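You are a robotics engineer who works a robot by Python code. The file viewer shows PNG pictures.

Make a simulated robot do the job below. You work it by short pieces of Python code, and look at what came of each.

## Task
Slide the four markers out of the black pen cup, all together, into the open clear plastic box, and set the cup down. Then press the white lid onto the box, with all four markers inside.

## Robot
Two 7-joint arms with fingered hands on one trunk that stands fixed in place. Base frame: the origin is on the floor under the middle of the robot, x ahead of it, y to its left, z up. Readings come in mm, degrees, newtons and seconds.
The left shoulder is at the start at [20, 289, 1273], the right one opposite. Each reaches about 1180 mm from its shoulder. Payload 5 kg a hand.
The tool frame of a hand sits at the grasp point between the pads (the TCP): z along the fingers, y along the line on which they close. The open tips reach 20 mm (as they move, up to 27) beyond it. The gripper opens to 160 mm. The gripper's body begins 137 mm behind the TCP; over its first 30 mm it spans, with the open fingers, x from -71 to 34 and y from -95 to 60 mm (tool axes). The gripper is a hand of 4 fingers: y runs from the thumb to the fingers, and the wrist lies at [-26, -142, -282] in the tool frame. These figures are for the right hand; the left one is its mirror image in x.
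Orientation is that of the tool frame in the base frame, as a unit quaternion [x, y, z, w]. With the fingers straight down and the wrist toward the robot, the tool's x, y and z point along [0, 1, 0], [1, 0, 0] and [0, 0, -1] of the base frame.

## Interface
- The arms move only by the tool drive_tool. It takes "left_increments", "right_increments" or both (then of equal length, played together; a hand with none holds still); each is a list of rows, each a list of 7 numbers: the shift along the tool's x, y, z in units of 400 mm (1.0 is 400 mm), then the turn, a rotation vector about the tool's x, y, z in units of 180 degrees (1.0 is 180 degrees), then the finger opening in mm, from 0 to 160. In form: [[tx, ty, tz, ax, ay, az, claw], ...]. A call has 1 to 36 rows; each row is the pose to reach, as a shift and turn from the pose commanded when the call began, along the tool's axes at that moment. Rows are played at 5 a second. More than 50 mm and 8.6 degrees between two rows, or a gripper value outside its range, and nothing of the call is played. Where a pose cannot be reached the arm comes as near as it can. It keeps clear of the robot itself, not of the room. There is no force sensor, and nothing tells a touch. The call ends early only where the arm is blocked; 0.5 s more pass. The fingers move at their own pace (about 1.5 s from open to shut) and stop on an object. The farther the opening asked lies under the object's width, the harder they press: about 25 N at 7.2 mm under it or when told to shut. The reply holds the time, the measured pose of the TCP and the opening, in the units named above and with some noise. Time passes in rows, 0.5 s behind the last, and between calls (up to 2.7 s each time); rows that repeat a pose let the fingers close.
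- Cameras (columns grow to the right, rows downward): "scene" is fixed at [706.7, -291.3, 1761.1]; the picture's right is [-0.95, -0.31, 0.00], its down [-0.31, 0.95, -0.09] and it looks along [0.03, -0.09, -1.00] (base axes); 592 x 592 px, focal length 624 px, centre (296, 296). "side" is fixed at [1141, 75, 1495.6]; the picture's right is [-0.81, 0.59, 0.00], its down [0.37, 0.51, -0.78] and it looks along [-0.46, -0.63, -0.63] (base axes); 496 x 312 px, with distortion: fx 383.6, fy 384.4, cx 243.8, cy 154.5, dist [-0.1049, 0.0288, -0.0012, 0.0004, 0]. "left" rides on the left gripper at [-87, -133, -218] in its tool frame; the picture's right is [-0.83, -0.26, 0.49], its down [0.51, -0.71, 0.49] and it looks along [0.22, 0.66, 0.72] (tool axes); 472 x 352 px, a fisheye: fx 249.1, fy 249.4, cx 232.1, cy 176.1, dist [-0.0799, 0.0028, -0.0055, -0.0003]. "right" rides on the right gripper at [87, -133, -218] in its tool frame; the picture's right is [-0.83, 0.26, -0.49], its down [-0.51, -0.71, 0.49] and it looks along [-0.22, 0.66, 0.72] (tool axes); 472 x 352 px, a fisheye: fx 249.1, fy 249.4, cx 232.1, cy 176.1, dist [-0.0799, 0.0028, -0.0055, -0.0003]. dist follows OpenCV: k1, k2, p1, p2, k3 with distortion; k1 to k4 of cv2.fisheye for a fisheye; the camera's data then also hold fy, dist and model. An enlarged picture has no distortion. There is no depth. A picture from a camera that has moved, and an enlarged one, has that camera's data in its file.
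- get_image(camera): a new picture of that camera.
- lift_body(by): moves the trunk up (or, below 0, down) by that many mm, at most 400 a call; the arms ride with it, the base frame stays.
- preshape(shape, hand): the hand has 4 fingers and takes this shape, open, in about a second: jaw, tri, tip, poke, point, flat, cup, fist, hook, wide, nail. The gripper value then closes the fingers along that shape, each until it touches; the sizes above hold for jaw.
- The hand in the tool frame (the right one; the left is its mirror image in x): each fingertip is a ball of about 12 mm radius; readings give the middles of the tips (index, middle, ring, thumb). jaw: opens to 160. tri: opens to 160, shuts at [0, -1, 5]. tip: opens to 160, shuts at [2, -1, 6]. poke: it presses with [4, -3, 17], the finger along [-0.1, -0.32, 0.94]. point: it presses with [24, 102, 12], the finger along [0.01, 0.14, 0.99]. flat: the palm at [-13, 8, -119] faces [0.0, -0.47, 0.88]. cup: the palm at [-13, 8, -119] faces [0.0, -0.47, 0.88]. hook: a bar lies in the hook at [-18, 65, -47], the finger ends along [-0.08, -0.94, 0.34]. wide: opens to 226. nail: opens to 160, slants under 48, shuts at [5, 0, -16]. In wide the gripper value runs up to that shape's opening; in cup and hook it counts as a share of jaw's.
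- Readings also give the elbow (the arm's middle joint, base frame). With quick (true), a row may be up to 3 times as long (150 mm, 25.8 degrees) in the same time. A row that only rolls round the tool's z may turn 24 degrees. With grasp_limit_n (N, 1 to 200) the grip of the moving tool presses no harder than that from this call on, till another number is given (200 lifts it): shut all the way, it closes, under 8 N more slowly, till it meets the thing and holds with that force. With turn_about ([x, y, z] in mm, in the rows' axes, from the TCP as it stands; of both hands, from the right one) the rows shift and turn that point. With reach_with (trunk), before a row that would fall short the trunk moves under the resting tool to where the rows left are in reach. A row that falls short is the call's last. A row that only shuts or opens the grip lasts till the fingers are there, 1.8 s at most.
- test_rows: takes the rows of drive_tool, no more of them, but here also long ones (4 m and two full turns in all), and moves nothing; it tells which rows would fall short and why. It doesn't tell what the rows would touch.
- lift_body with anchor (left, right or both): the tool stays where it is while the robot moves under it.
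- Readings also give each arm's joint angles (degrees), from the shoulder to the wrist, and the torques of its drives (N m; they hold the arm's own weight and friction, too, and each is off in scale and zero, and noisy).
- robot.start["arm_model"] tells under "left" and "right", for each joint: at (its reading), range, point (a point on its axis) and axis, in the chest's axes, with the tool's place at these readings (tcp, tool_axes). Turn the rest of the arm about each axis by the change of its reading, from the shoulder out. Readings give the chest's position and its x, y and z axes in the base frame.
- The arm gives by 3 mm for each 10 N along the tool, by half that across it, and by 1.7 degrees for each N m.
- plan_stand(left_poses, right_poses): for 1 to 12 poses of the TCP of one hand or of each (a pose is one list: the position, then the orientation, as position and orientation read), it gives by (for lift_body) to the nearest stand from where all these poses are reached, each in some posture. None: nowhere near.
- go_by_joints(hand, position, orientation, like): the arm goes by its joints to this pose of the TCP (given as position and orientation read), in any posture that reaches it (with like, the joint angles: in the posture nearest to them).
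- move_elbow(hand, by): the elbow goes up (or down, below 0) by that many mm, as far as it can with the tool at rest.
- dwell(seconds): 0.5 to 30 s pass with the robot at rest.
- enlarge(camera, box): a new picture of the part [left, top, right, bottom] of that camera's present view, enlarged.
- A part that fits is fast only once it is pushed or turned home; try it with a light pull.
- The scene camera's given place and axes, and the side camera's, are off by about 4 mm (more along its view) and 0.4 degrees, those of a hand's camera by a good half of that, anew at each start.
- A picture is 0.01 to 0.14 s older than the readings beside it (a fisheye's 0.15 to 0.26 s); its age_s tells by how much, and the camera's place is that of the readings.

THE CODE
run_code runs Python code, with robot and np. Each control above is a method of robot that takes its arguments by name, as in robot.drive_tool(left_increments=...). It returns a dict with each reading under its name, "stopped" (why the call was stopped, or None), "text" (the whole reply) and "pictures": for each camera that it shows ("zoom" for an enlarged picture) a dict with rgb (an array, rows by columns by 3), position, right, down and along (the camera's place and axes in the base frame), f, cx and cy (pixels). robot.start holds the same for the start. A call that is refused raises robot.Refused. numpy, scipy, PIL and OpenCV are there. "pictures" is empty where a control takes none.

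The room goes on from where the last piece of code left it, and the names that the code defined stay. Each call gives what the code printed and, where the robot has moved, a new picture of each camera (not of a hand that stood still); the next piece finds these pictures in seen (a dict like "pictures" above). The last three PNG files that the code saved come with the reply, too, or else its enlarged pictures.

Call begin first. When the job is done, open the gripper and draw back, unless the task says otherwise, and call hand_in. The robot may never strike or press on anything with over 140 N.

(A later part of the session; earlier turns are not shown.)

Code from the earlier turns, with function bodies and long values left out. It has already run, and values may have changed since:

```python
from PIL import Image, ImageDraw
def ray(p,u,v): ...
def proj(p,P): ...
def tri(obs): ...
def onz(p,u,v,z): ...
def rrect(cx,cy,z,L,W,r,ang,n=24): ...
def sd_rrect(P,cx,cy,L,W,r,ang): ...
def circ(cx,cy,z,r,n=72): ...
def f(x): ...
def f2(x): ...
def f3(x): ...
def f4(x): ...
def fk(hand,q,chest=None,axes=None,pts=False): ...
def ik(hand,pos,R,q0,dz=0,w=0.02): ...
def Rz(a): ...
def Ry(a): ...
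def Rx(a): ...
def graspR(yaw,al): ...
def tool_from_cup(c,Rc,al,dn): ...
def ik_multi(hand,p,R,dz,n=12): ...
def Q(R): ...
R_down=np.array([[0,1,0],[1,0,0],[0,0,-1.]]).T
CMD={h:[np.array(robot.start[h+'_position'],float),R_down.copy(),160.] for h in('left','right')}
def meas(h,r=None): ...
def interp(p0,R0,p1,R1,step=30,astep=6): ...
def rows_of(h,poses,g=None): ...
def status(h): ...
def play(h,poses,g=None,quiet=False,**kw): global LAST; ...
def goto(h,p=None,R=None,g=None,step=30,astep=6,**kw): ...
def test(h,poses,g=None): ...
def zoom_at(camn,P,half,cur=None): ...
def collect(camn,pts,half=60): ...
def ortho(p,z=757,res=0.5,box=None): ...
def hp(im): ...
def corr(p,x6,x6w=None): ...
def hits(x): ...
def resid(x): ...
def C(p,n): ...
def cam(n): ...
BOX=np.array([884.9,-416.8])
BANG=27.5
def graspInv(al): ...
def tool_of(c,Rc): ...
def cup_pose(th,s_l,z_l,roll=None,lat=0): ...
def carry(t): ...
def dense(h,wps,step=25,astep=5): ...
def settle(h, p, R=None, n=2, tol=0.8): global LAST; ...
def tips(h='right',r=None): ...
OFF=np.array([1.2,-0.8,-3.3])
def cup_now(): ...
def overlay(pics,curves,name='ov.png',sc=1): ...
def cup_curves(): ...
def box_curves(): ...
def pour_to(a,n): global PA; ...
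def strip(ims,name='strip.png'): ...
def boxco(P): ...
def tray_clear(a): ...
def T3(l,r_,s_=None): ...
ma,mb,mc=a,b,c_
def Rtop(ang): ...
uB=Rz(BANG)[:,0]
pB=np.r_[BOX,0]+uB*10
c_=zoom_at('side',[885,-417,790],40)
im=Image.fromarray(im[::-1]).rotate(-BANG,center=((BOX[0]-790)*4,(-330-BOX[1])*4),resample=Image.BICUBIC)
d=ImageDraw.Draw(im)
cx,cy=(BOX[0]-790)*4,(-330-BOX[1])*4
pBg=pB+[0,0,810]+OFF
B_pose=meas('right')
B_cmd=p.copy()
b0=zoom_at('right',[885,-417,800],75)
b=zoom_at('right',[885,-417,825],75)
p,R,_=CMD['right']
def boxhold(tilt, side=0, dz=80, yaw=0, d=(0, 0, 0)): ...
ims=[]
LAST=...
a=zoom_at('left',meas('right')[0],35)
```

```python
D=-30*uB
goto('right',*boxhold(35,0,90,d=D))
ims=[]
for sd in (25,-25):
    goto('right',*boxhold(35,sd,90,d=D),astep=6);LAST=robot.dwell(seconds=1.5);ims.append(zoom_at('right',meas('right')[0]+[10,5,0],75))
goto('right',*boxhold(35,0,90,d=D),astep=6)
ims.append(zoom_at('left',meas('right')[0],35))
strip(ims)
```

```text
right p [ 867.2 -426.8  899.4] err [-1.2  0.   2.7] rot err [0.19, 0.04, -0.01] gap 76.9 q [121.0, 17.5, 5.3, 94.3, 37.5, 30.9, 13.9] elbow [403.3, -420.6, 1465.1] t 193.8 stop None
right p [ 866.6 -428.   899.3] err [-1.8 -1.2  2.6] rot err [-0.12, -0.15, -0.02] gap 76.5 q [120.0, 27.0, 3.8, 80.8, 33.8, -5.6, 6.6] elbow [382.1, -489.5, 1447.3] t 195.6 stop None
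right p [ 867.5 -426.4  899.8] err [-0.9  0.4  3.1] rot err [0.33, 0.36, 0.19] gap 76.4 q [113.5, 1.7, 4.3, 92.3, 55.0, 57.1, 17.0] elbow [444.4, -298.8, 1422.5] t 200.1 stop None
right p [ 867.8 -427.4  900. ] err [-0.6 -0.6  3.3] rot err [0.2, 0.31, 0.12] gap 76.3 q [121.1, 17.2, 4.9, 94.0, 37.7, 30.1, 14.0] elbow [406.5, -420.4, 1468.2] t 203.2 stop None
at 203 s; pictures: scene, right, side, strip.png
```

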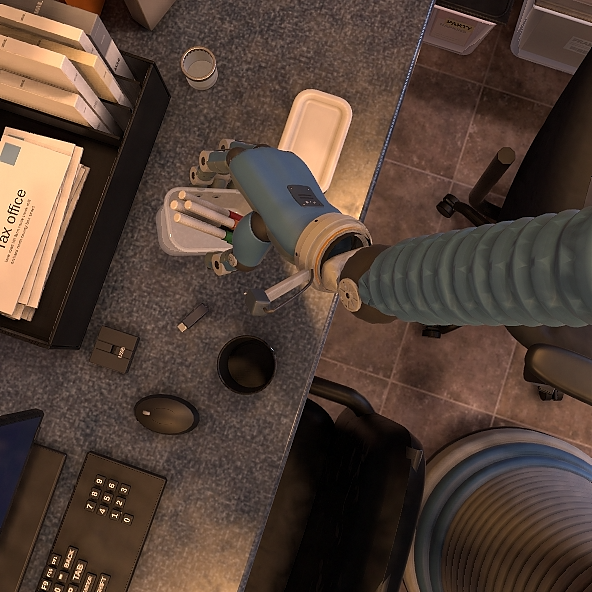

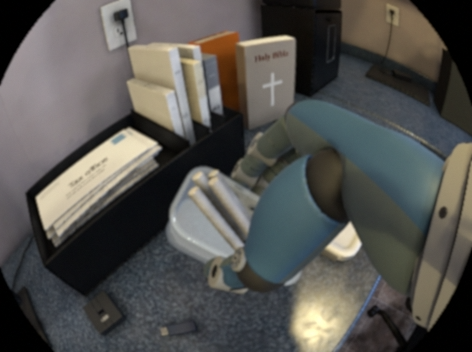

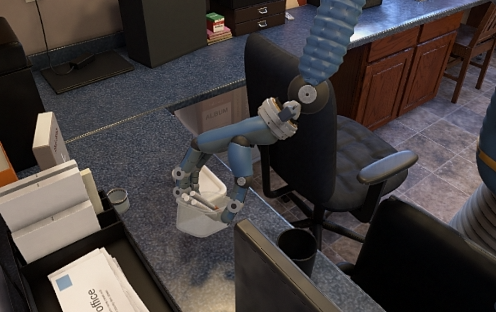

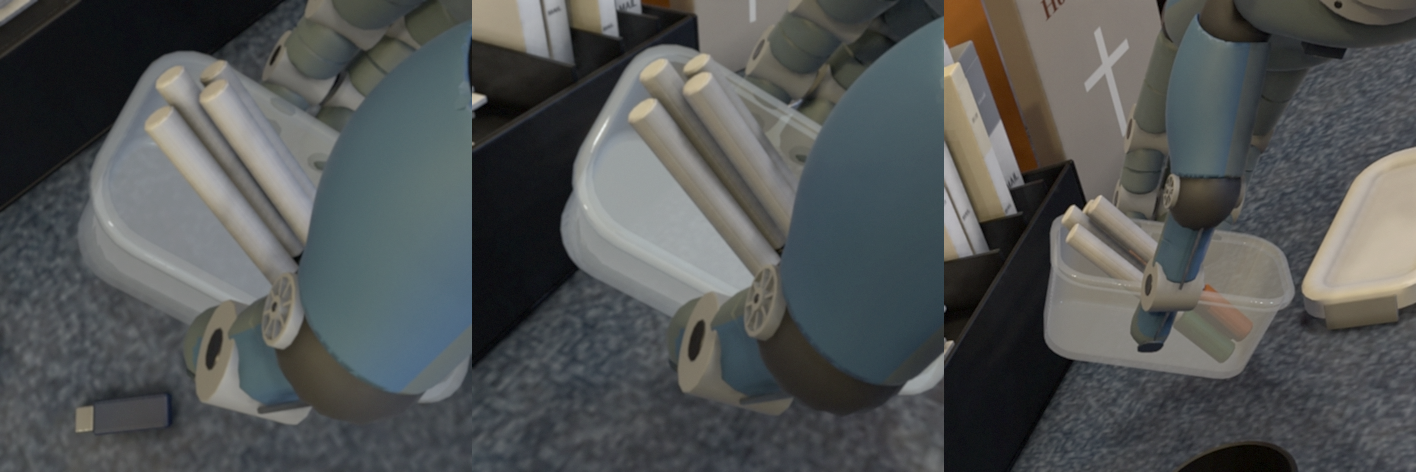

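```python
P=meas('right')[0]
a=zoom_at('left',P+[0,0,-10],28);b=zoom_at('right',P+[20,10,10],60);c_=zoom_at('scene',P+[0,0,-10],60);d_=zoom_at('side',P+[0,0,-10],38)
strip([c_,a]);strip([b,d_],'strip2.png')
```

```text
at 203 s; pictures: strip.png, strip2.png
```

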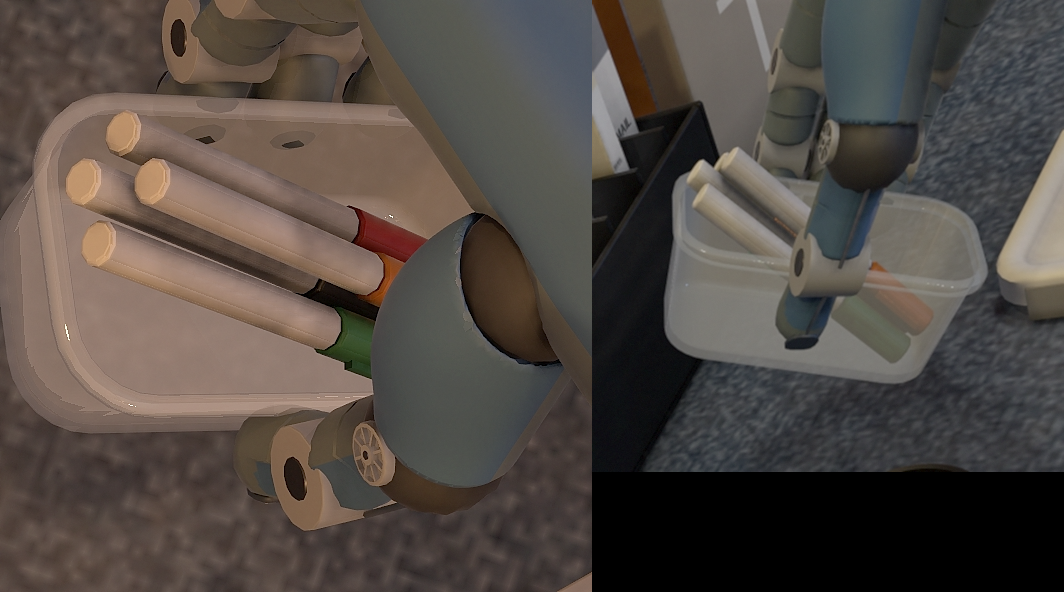

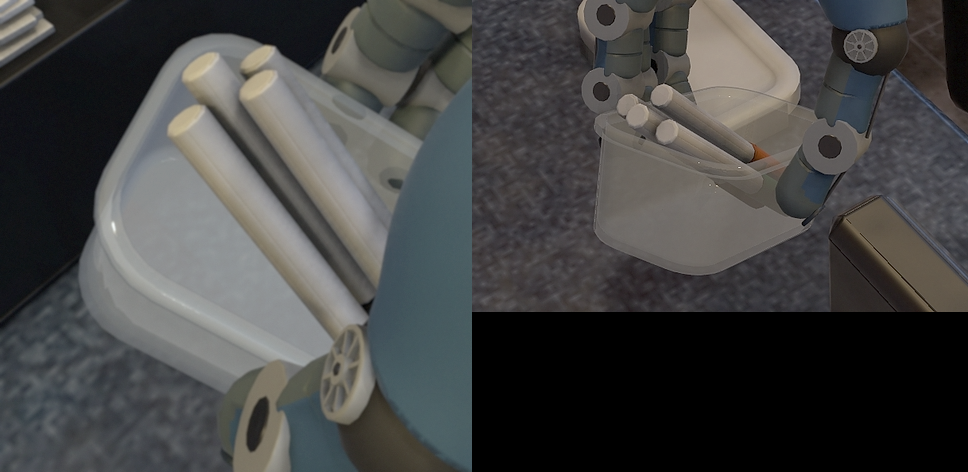

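```python
def inbox(X):
    p,R=meas('right');return boxco(B_pose[0]+B_pose[1]@(R.T@(X-p)))
for n,s_,r_,d in [('red',(122,133),(258,55),(627-472,106)),('orange',(152,183),(258,83),(660-472,96)),('black',(83,182),(200,66),(637-472,117)),('green',(98,244),(186,120),(667-472,133))]:
    X,res=tri([(C(c_,'scene'),*s_),(C(b,'right'),*r_),(C(d_,'side'),*d)]);print(n,inbox(X),np.array(res).ravel())
X,res=tri([(C(c_,'scene'),332,330),(C(a,'left'),840-592,305)]);print('green j',inbox(X),res)
X,res=tri([(C(c_,'scene'),382,281),(C(d_,'side'),752-472,153)]);print('orange j',inbox(X),res)
X,res=tri([(C(c_,'scene'),357,227),(C(d_,'side'),735-472,165)]);print('red j?',inbox(X),res)
def boxworld(P):
    p,R=meas('right');return p+((P-B_pose[0])@B_pose[1])@R.T
overlay([(c_,'scene'),(b,'right'),(a,'left')],[(boxworld(c),col) for c,col in box_curves()])
```

```text
red [25.8 35.6 69.5] [-0.9 -0.8 -0.1  0.8  0.7  0.3  0.1  0.1 -0.2]
orange [27.  18.9 79.5] [-0.7 -1.   0.   0.9  0.3  0.5 -0.2  0.7 -0.6]
black [11.9 21.4 69.8] [-0.9 -0.5 -0.1  0.7  0.2  0.5  0.1  0.4 -0.4]
green [15.4  5.3 66.4] [-1.  -0.5 -0.2  0.8  0.2  0.5  0.2  0.3 -0.4]
green j [ 99.9 -11.4  31.9] [array([1.3, 0.7, 0.1]), array([-1.3, -0.7, -0.1])]
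orange j [114.3   0.2  43.1] [array([-0.1,  0.1, -0. ]), array([ 0.1, -0.1,  0. ])]
red j? [117.2  15.   32.1] [array([-3.6,  3.5, -1.3]), array([ 3.6, -3.5,  1.3])]
at 203 s; pictures: ov.png
```

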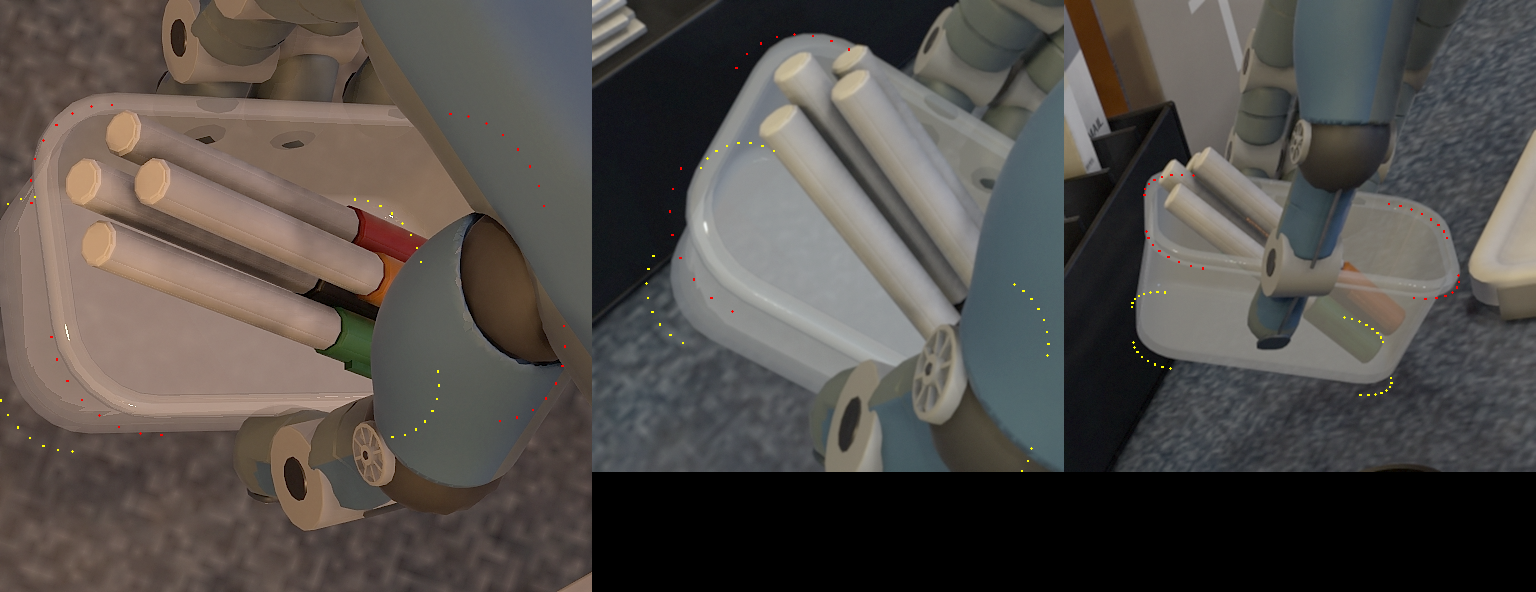

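```python
def look(name='strip.png'):
    P=meas('right')[0]
    global a,b,c_
    a=zoom_at('left',P+[0,0,-10],30);b=zoom_at('right',P+[10,10,0],72);c_=zoom_at('scene',P+[0,0,-10],70)
    strip([a,b,c_],name)
def jiggle(vec,n=6,quick=False):
    p,R,_=CMD['right'];vec=np.array(vec,float)
    poses=[(p+vec*s,R) for s in [1,-1]*n]+[(p,R)]
    play('right',poses,quiet=True,**({'quick':True} if quick else {}))
nB=Rz(BANG)[:,1]
goto('right',*boxhold(15,20,90,d=D),astep=5)
goto('right',*boxhold(15,38,90,d=D),astep=4)
LAST=robot.dwell(seconds=1);look('s1.png')
jiggle(nB*22);LAST=robot.dwell(seconds=0.5);look('s2.png')
```

```text
right p [ 867.9 -427.9  900.2] err [-0.5 -1.1  3.5] rot err [-0.2, -0.02, -0.16] gap 76.2 q [112.0, -7.1, -34.4, 69.9, 52.7, -33.3, 21.8] elbow [447.6, -251.4, 1416.4] t 205.1 stop None
right p [ 867.7 -427.3  899.5] err [-0.7 -0.5  2.8] rot err [0.03, 0.02, 0.01] gap 75.7 q [105.1, 5.6, -31.6, 48.8, 49.4, -56.4, 23.2] elbow [454.3, -353.7, 1364.6] t 207.6 stop None
at 213 s; pictures: scene, right, side, s1.png, s2.png
```

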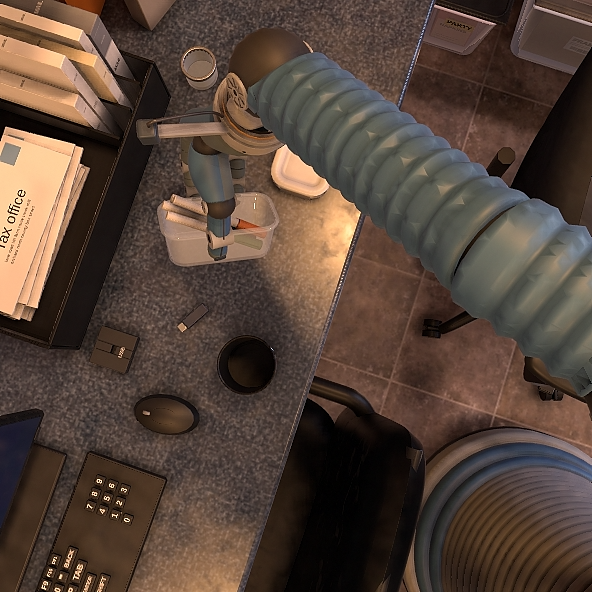

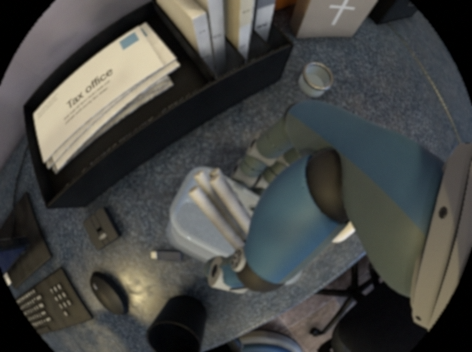

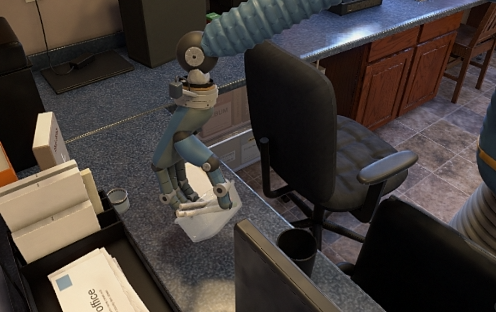

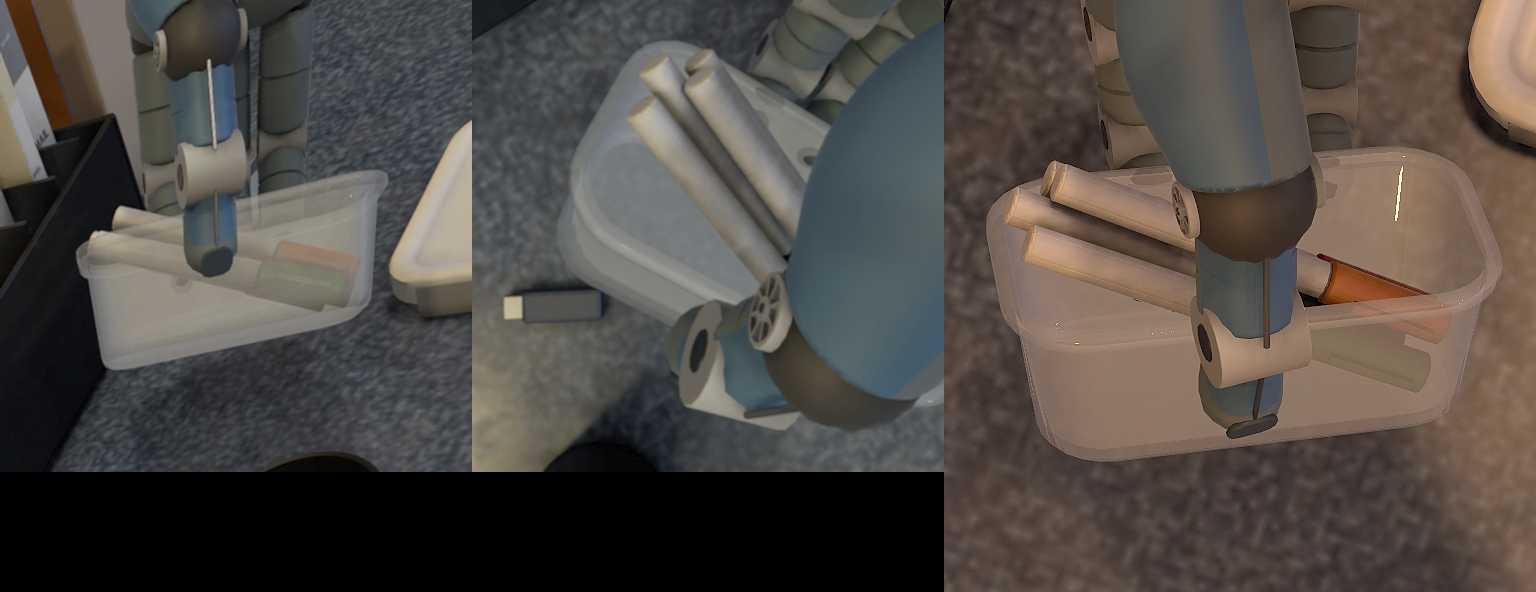

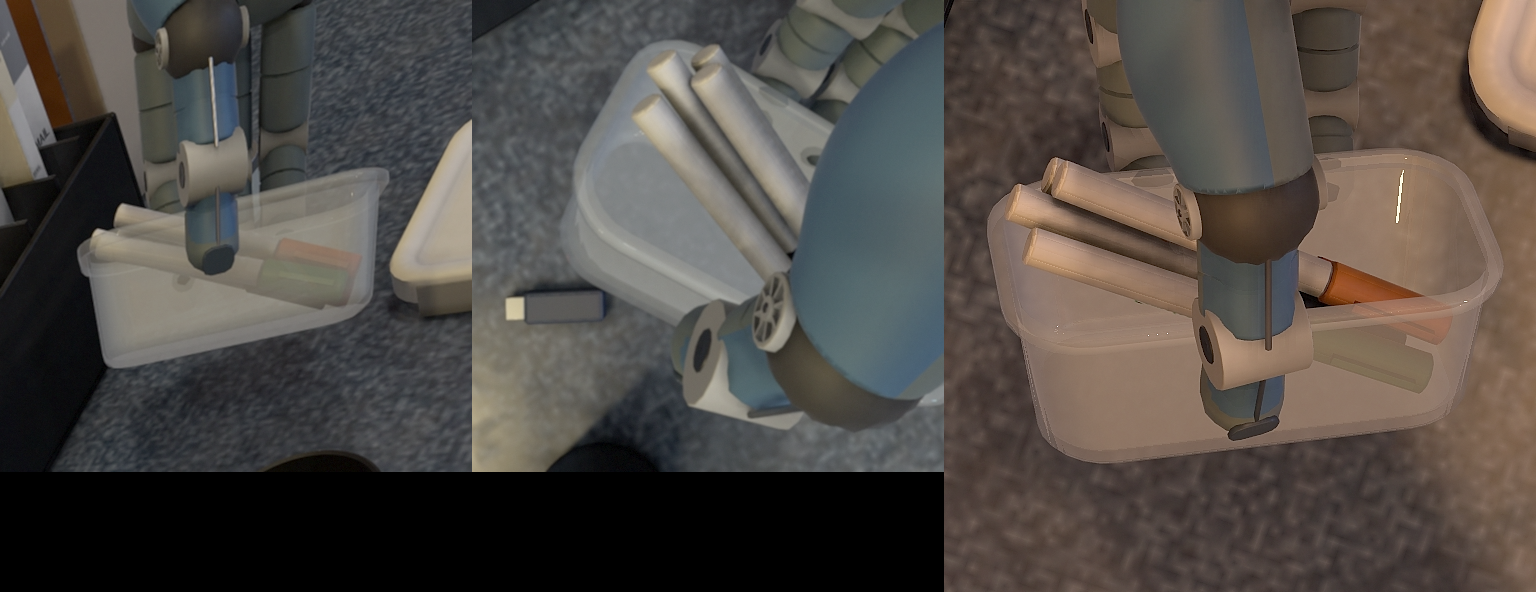

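```python
D2=-70*uB+np.array([-10,10,0])
test('right',[boxhold(5,44,100,d=D2),boxhold(3,55,100,d=D2)])
goto('right',*boxhold(5,38,100,d=D2),astep=4)
goto('right',*boxhold(3,45,100,d=D2),astep=2)
look('s1.png')
```

```text
right hand would fall short: row 2 (row 2: the arm is stretched; short by 1.0 mm and 6.0 degrees; no clear posture reaches the last pose from here; it does with the tool turned by [9.0, -15.0, -25.0] degrees about the base axes; with reach_with the robot looks for a place from which the rows are in reach)
right fingertips at the last pose, as now bent (base frame): [[845.0, -450.0, 864.0], [818.0, -465.0, 863.0], [795.0, -482.0, 864.0], [806.0, -407.0, 948.0]]
right p [ 823.  -433.9  909.6] err [0.1 1.4 2.9] rot err [-0.27, 0.18, -0.09] gap 75.8 q [106.2, 2.1, -36.2, 50.8, 43.7, -62.5, 28.0] elbow [453.9, -326.3, 1376.9] t 214.0 stop None
right p [ 823.2 -434.9  911.3] err [0.3 0.4 4.6] rot err [0.14, 0.31, -0.16] gap 76.0 q [99.6, 8.3, -35.1, 34.3, 42.7, -75.8, 32.5] elbow [458.4, -374.1, 1323.8] t 215.4 stop None
at 215 s; pictures: scene, right, side, s1.png
```

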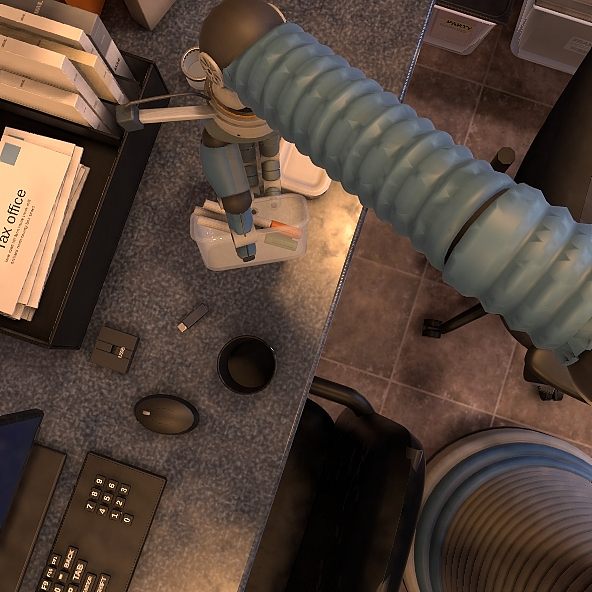

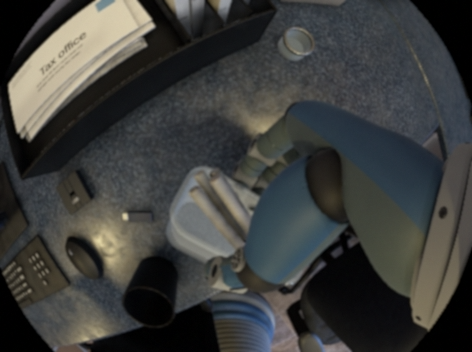

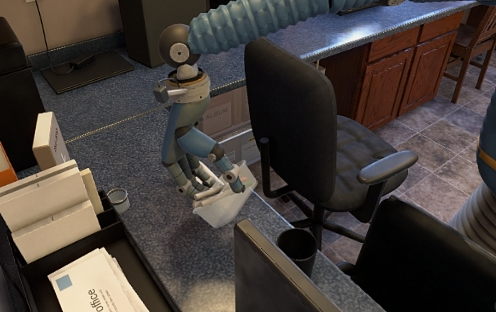

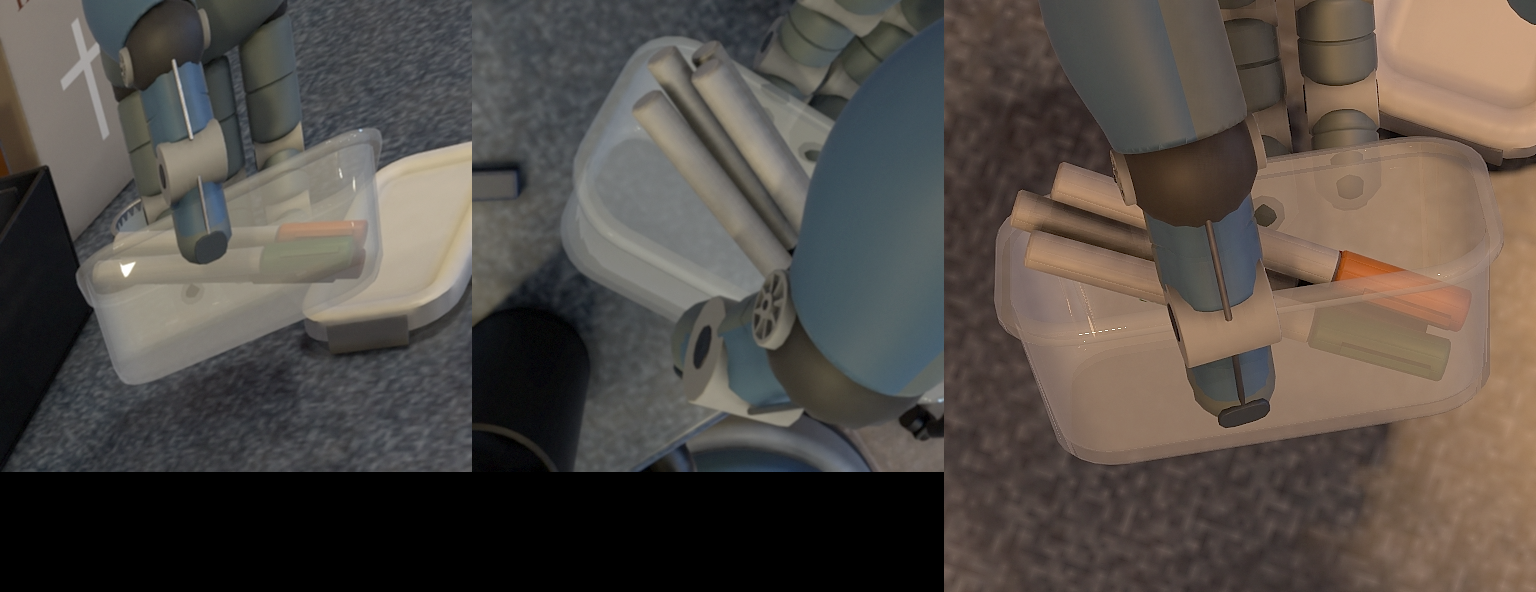

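```python
D3=np.r_[800,-420,0]-np.r_[B_cmd[:2],0]
r=test('right',[boxhold(3,45,100,yaw=-25,d=D3),boxhold(3,58,100,yaw=-25,d=D3)])
if 'every row' in r['text']:
    goto('right',*boxhold(3,45,100,yaw=-25,d=D3),astep=5)
    goto('right',*boxhold(3,53,100,yaw=-25,d=D3),astep=2)
    look('s1.png')
```

```text
every row is in reach
right fingertips at the last pose, as now bent (base frame): [[812.0, -441.0, 864.0], [783.0, -442.0, 863.0], [754.0, -449.0, 864.0], [797.0, -390.0, 950.0]]
right p [ 798.9 -419.2  909.5] err [-1.1  0.8  2.8] rot err [0.11, 0.14, -0.08] gap 76.0 q [110.0, -0.1, -36.8, 63.1, 50.7, -62.0, 44.1] elbow [449.9, -307.1, 1408.4] t 217.2 stop None
right p [ 799.2 -420.8  910.7] err [-0.8 -0.8  4. ] rot err [0.17, -0.07, -0.19] gap 76.4 q [108.3, 5.7, -33.7, 58.2, 51.8, -67.1, 42.2] elbow [450.6, -356.1, 1389.2] t 218.6 stop None
at 219 s; pictures: scene, right, side, s1.png
```

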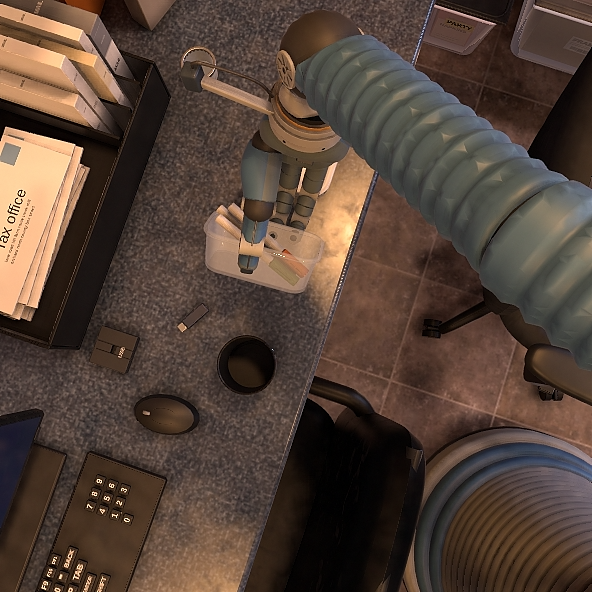

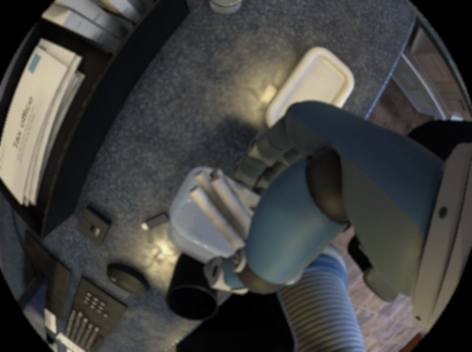

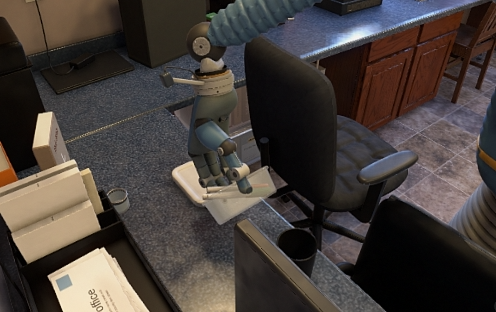

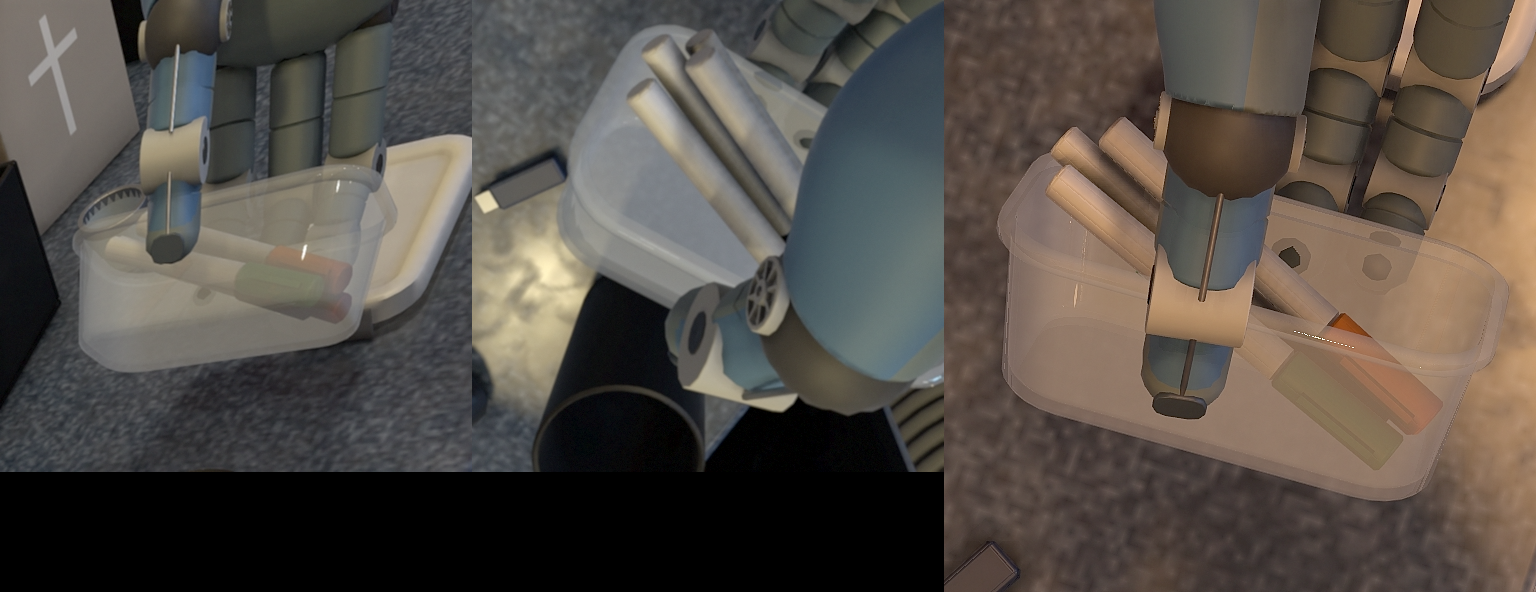

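```python
D3=np.r_[790,-425,0]-np.r_[B_cmd[:2],0];YW=-45
r=test('right',[boxhold(3,53,100,yaw=YW,d=D3),boxhold(-12,53,100,yaw=YW,d=D3),boxhold(-12,53,100,yaw=YW,d=D3+[20,-30,0])])
if 'every row' in r['text']:
    goto('right',*boxhold(3,53,100,yaw=YW,d=D3),astep=5)
    goto('right',*boxhold(-10,53,100,yaw=YW,d=D3),astep=3)
    look('s1.png')
    jiggle(Rz(BANG+YW)[:,1]*16,n=4);LAST=robot.dwell(seconds=0.5)
    look('s2.png')
```

```text
every row is in reach
right fingertips at the last pose, as now bent (base frame): [[802.0, -479.0, 864.0], [774.0, -471.0, 870.0], [746.0, -467.0, 880.0], [827.0, -425.0, 946.0]]
right p [ 788.8 -423.9  908.8] err [-1.2  1.1  2.1] rot err [0.26, 0.19, -0.19] gap 76.4 q [114.1, 2.2, -33.6, 73.9, 58.2, -57.3, 51.9] elbow [439.1, -324.0, 1437.5] t 220.0 stop None
right p [ 788.8 -423.9  908.5] err [-1.2  1.1  1.8] rot err [0.02, 0.15, 0.08] gap 76.4 q [106.7, 5.3, -36.2, 55.7, 50.7, -75.7, 66.1] elbow [454.0, -351.9, 1377.5] t 221.7 stop None
at 224 s; pictures: scene, right, side, s1.png, s2.png
```

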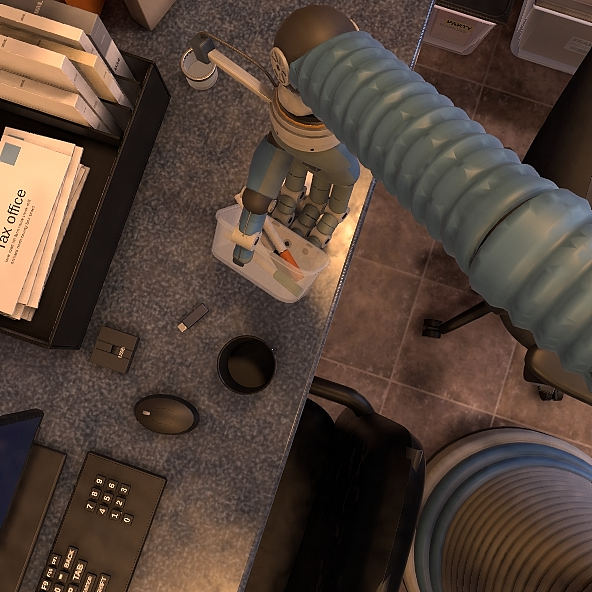

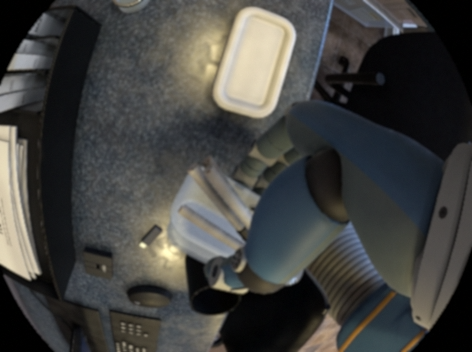

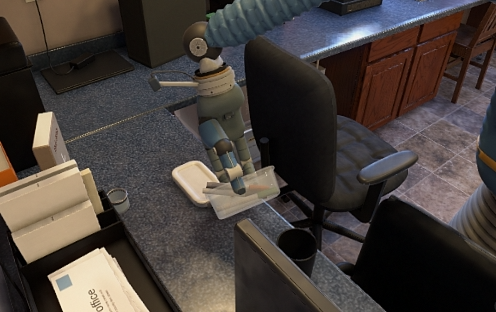

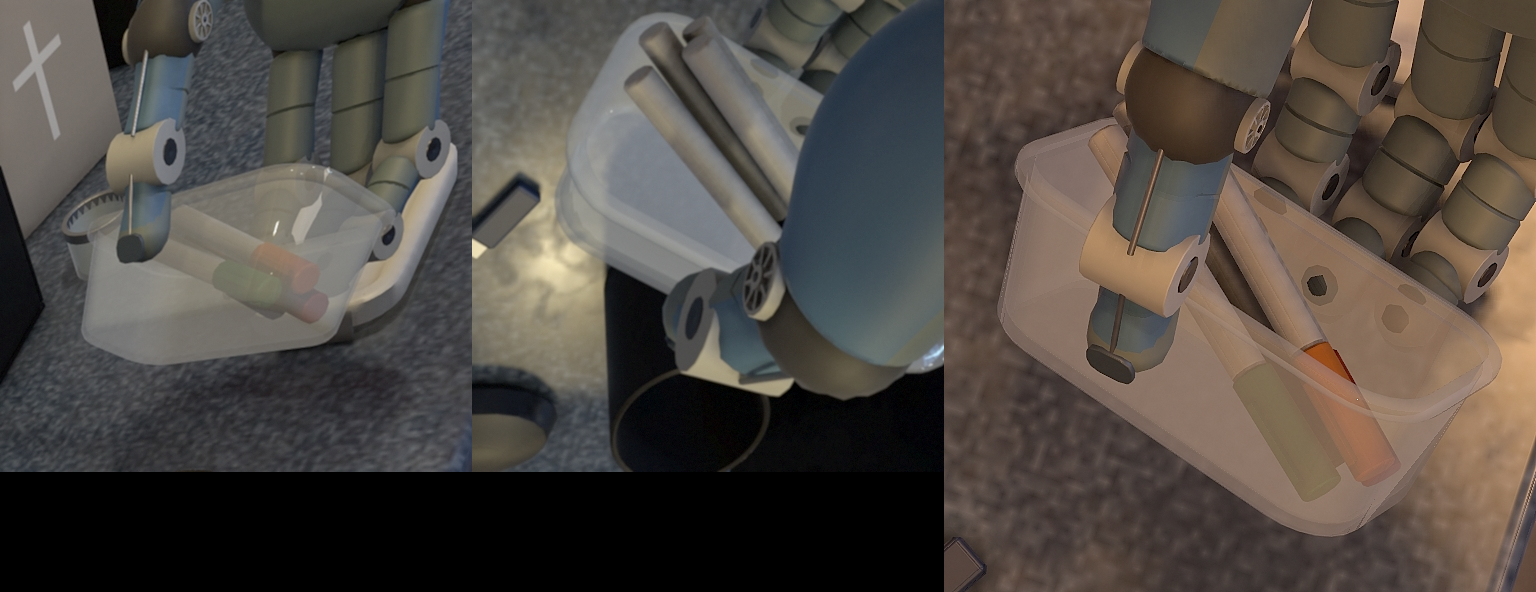

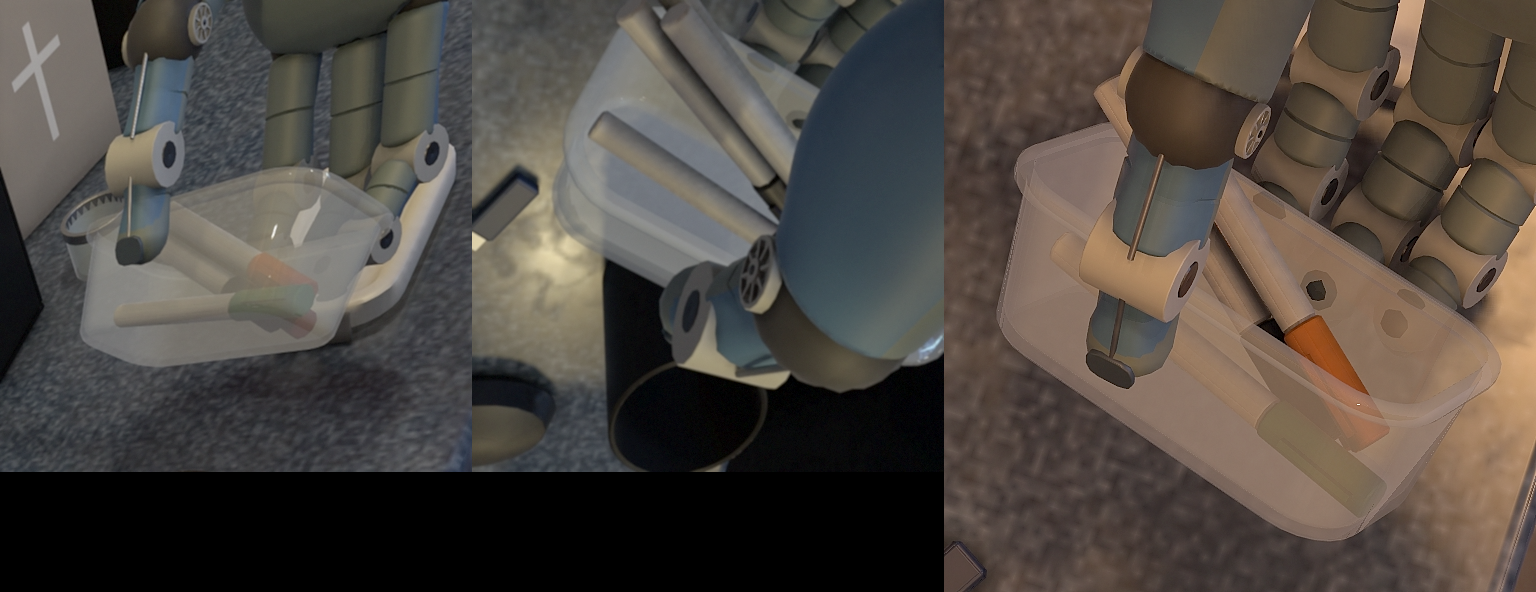

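```python
goto('right',*boxhold(10,40,100,yaw=YW,d=D3),astep=4)
goto('right',*boxhold(25,0,100,yaw=-15,d=D3+[40,0,0]),astep=5)
look('s1.png')
P=meas('right')[0];d_=zoom_at('side',P+[0,0,-10],40);strip([d_],'s2.png')
print(LAST['right_fingertips'])
```

```text
right p [ 790.3 -424.8  910.2] err [0.3 0.2 3.5] rot err [0.11, 0.22, -0.03] gap 76.0 q [116.9, -8.5, -36.4, 83.3, 59.1, -44.7, 53.7] elbow [430.8, -243.7, 1453.2] t 226.7 stop None
right p [ 829.7 -423.7  910.4] err [-0.3  1.3  3.7] rot err [0.11, -0.07, -0.25] gap 75.4 q [115.9, -24.0, -31.6, 93.4, 10.4, -3.4, 90.7] elbow [406.1, -123.3, 1433.3] t 230.4 stop None
[[10.8, 50.6, 6.5], [-18.8, 50.8, 5.7], [-49.4, 50.7, -0.3], [0.7, -50.3, 5.4]]
at 230 s; pictures: scene, right, side, s1.png, s2.png
```

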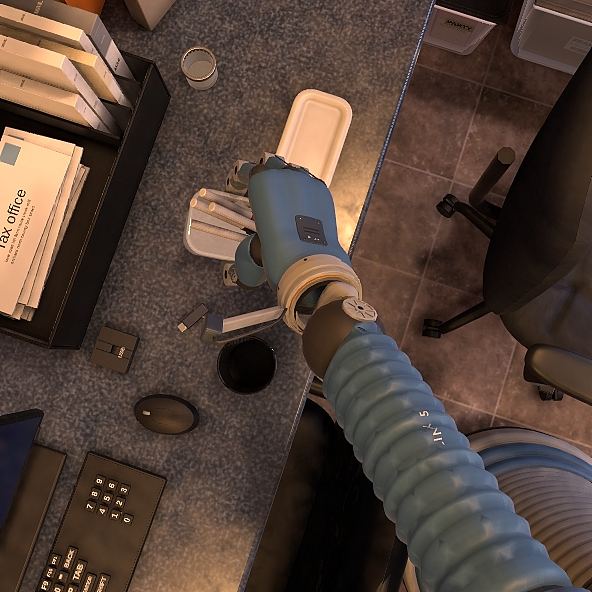

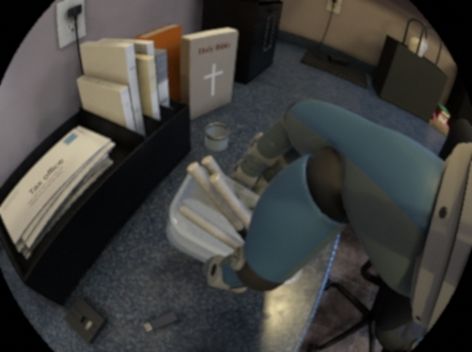

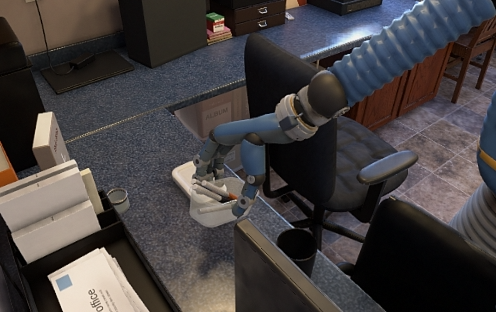

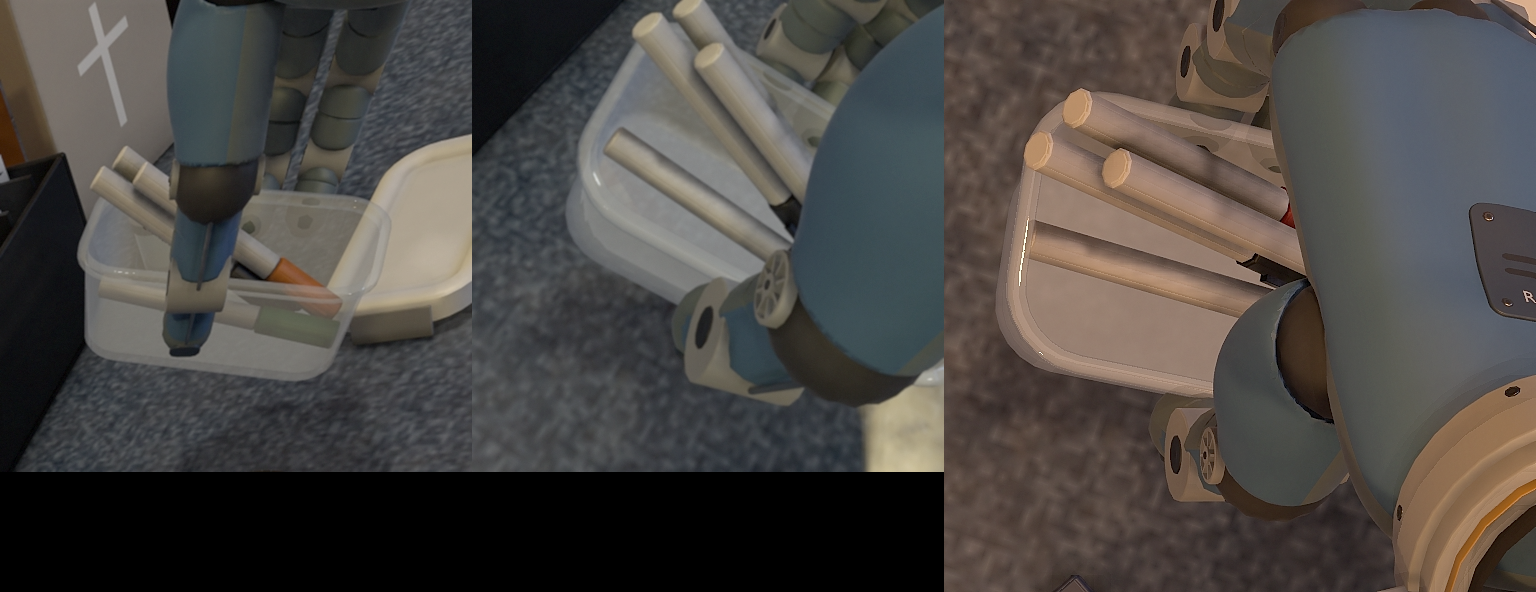

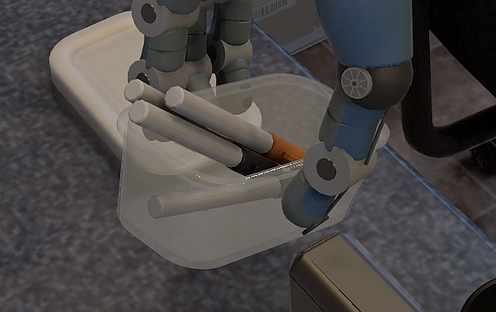

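```python
D4=np.r_[850,-430,0]-np.r_[B_cmd[:2],0]
goto('right',*boxhold(33,-5,100,d=D4),astep=4)
LAST=robot.move_elbow(hand='right',by=30);status('right')
goto('right',*boxhold(42,-10,100,d=D4),astep=3)
look('s1.png')
jiggle(uB*16,n=4);LAST=robot.dwell(seconds=0.5);status('right')
look('s2.png')
```

```text
right p [ 849.6 -430.4  909.7] err [-0.4 -0.4  3. ] rot err [-0.11, 0.17, -0.11] gap 75.4 q [114.7, -19.5, -30.2, 98.0, 1.8, 19.4, 90.6] elbow [422.4, -156.4, 1431.9] t 231.8 stop None
right p [ 849.7 -430.3  909.6] err [-0.3 -0.3  2.9] rot err [-0.11, 0.17, -0.11] gap 75.4 q [117.9, -13.2, -22.6, 98.0, 17.0, 20.6, 68.2] elbow [422.8, -200.7, 1454.6] t 233.0 stop None
right p [ 850.1 -430.7  909.4] err [ 0.1 -0.7  2.7] rot err [-0.16, 0.11, 0.1] gap 75.7 q [115.9, -12.1, -19.4, 101.1, 24.3, 34.7, 67.4] elbow [428.7, -206.0, 1441.5] t 234.6 stop None
right p [ 849.3 -430.6  908. ] err [-0.7 -0.6  1.3] rot err [-0.08, 0.27, 0.12] gap 75.5 q [116.9, -9.6, -16.8, 101.3, 25.9, 35.8, 62.8] elbow [429.2, -222.6, 1450.3] t 237.7 stop None
at 238 s; pictures: scene, right, side, s1.png, s2.png
```

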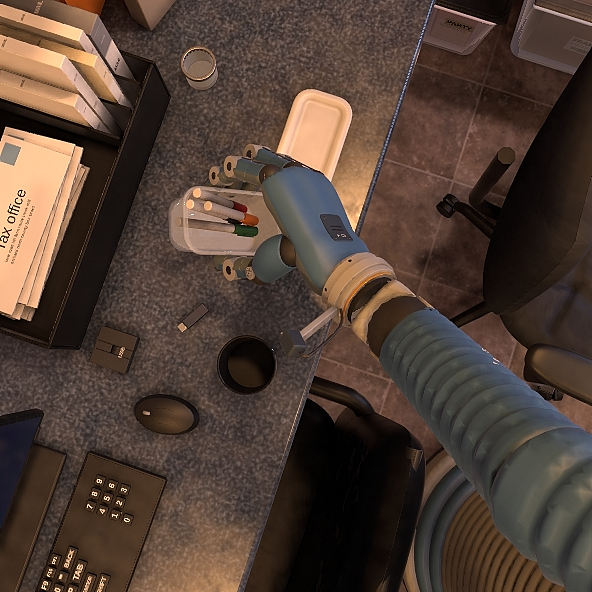

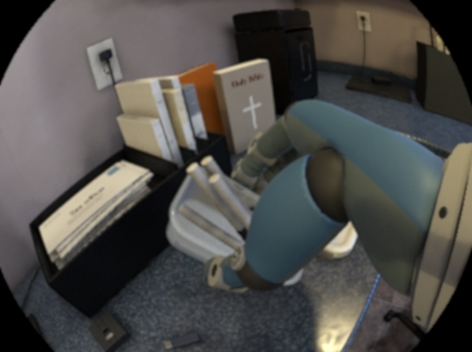

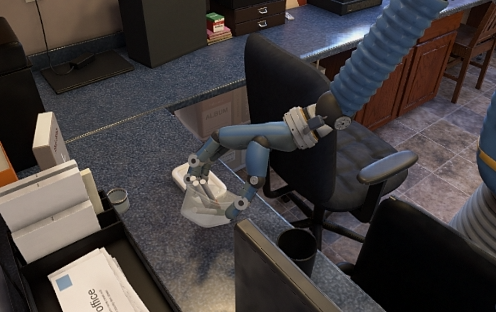

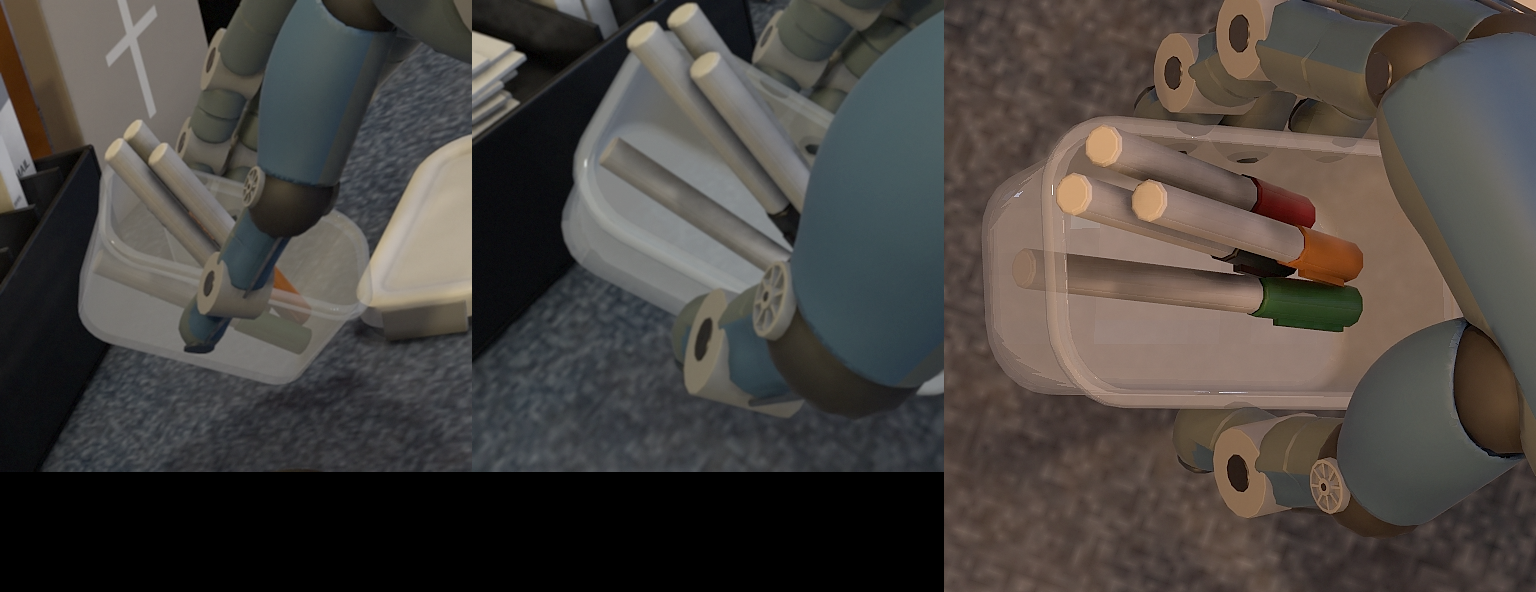

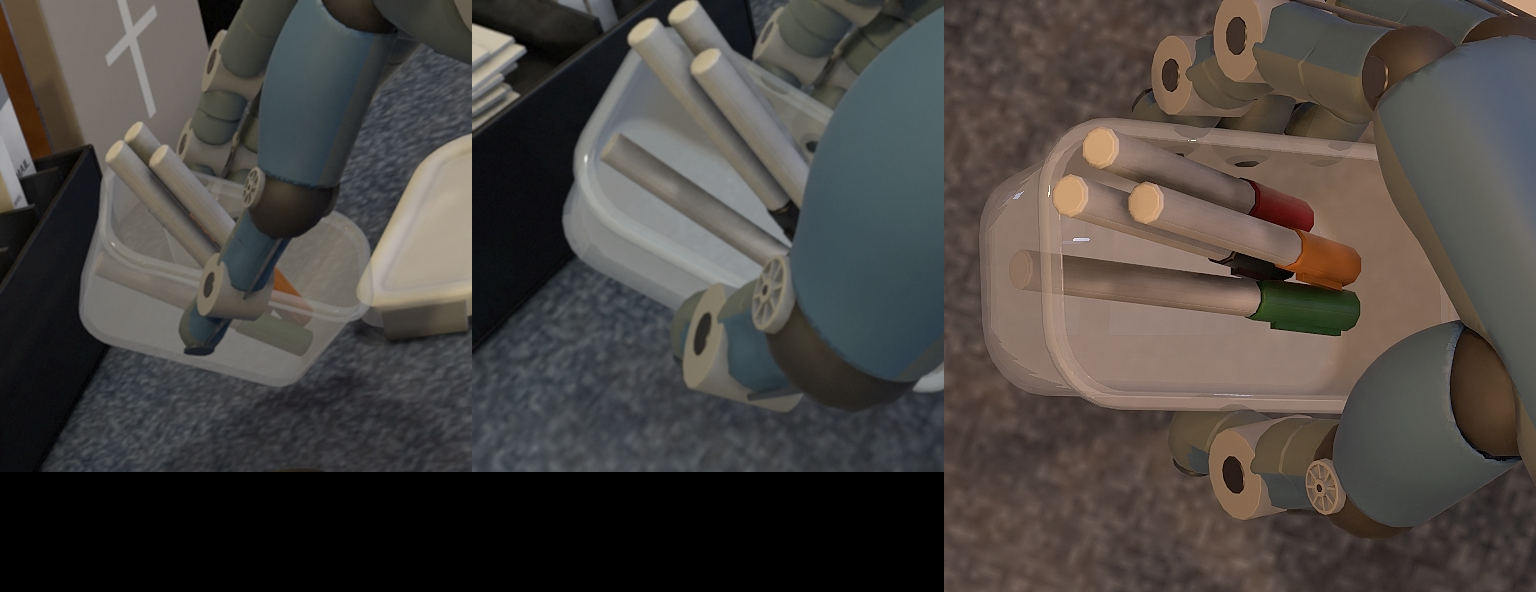

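```python
r=test('right',[boxhold(30,-35,125,d=D4),boxhold(30,-48,125,d=D4)])
goto('right',*boxhold(30,-35,125,d=D4),astep=4)
look('s1.png')
jiggle(nB*16,n=3);LAST=robot.dwell(seconds=0.5);status('right')
look('s2.png')
```

```text
every row is in reach
right fingertips at the last pose, as now bent (base frame): [[860.0, -468.0, 969.0], [836.0, -479.0, 953.0], [811.0, -488.0, 943.0], [854.0, -394.0, 900.0]]
right p [ 848.  -429.4  934.8] err [-2.   0.6  3.1] rot err [0.1, 0.08, -0.16] gap 75.6 q [111.0, -24.5, -19.0, 92.0, 81.2, 44.4, 18.2] elbow [414.8, -113.8, 1396.0] t 239.8 stop None
right p [ 849.  -429.9  934.5] err [-1.   0.1  2.8] rot err [0.1, 0.08, -0.16] gap 75.5 q [114.0, -9.8, -2.4, 92.1, 69.6, 60.0, 13.2] elbow [438.2, -216.1, 1422.4] t 242.5 stop None
at 242 s; pictures: scene, right, side, s1.png, s2.png
```

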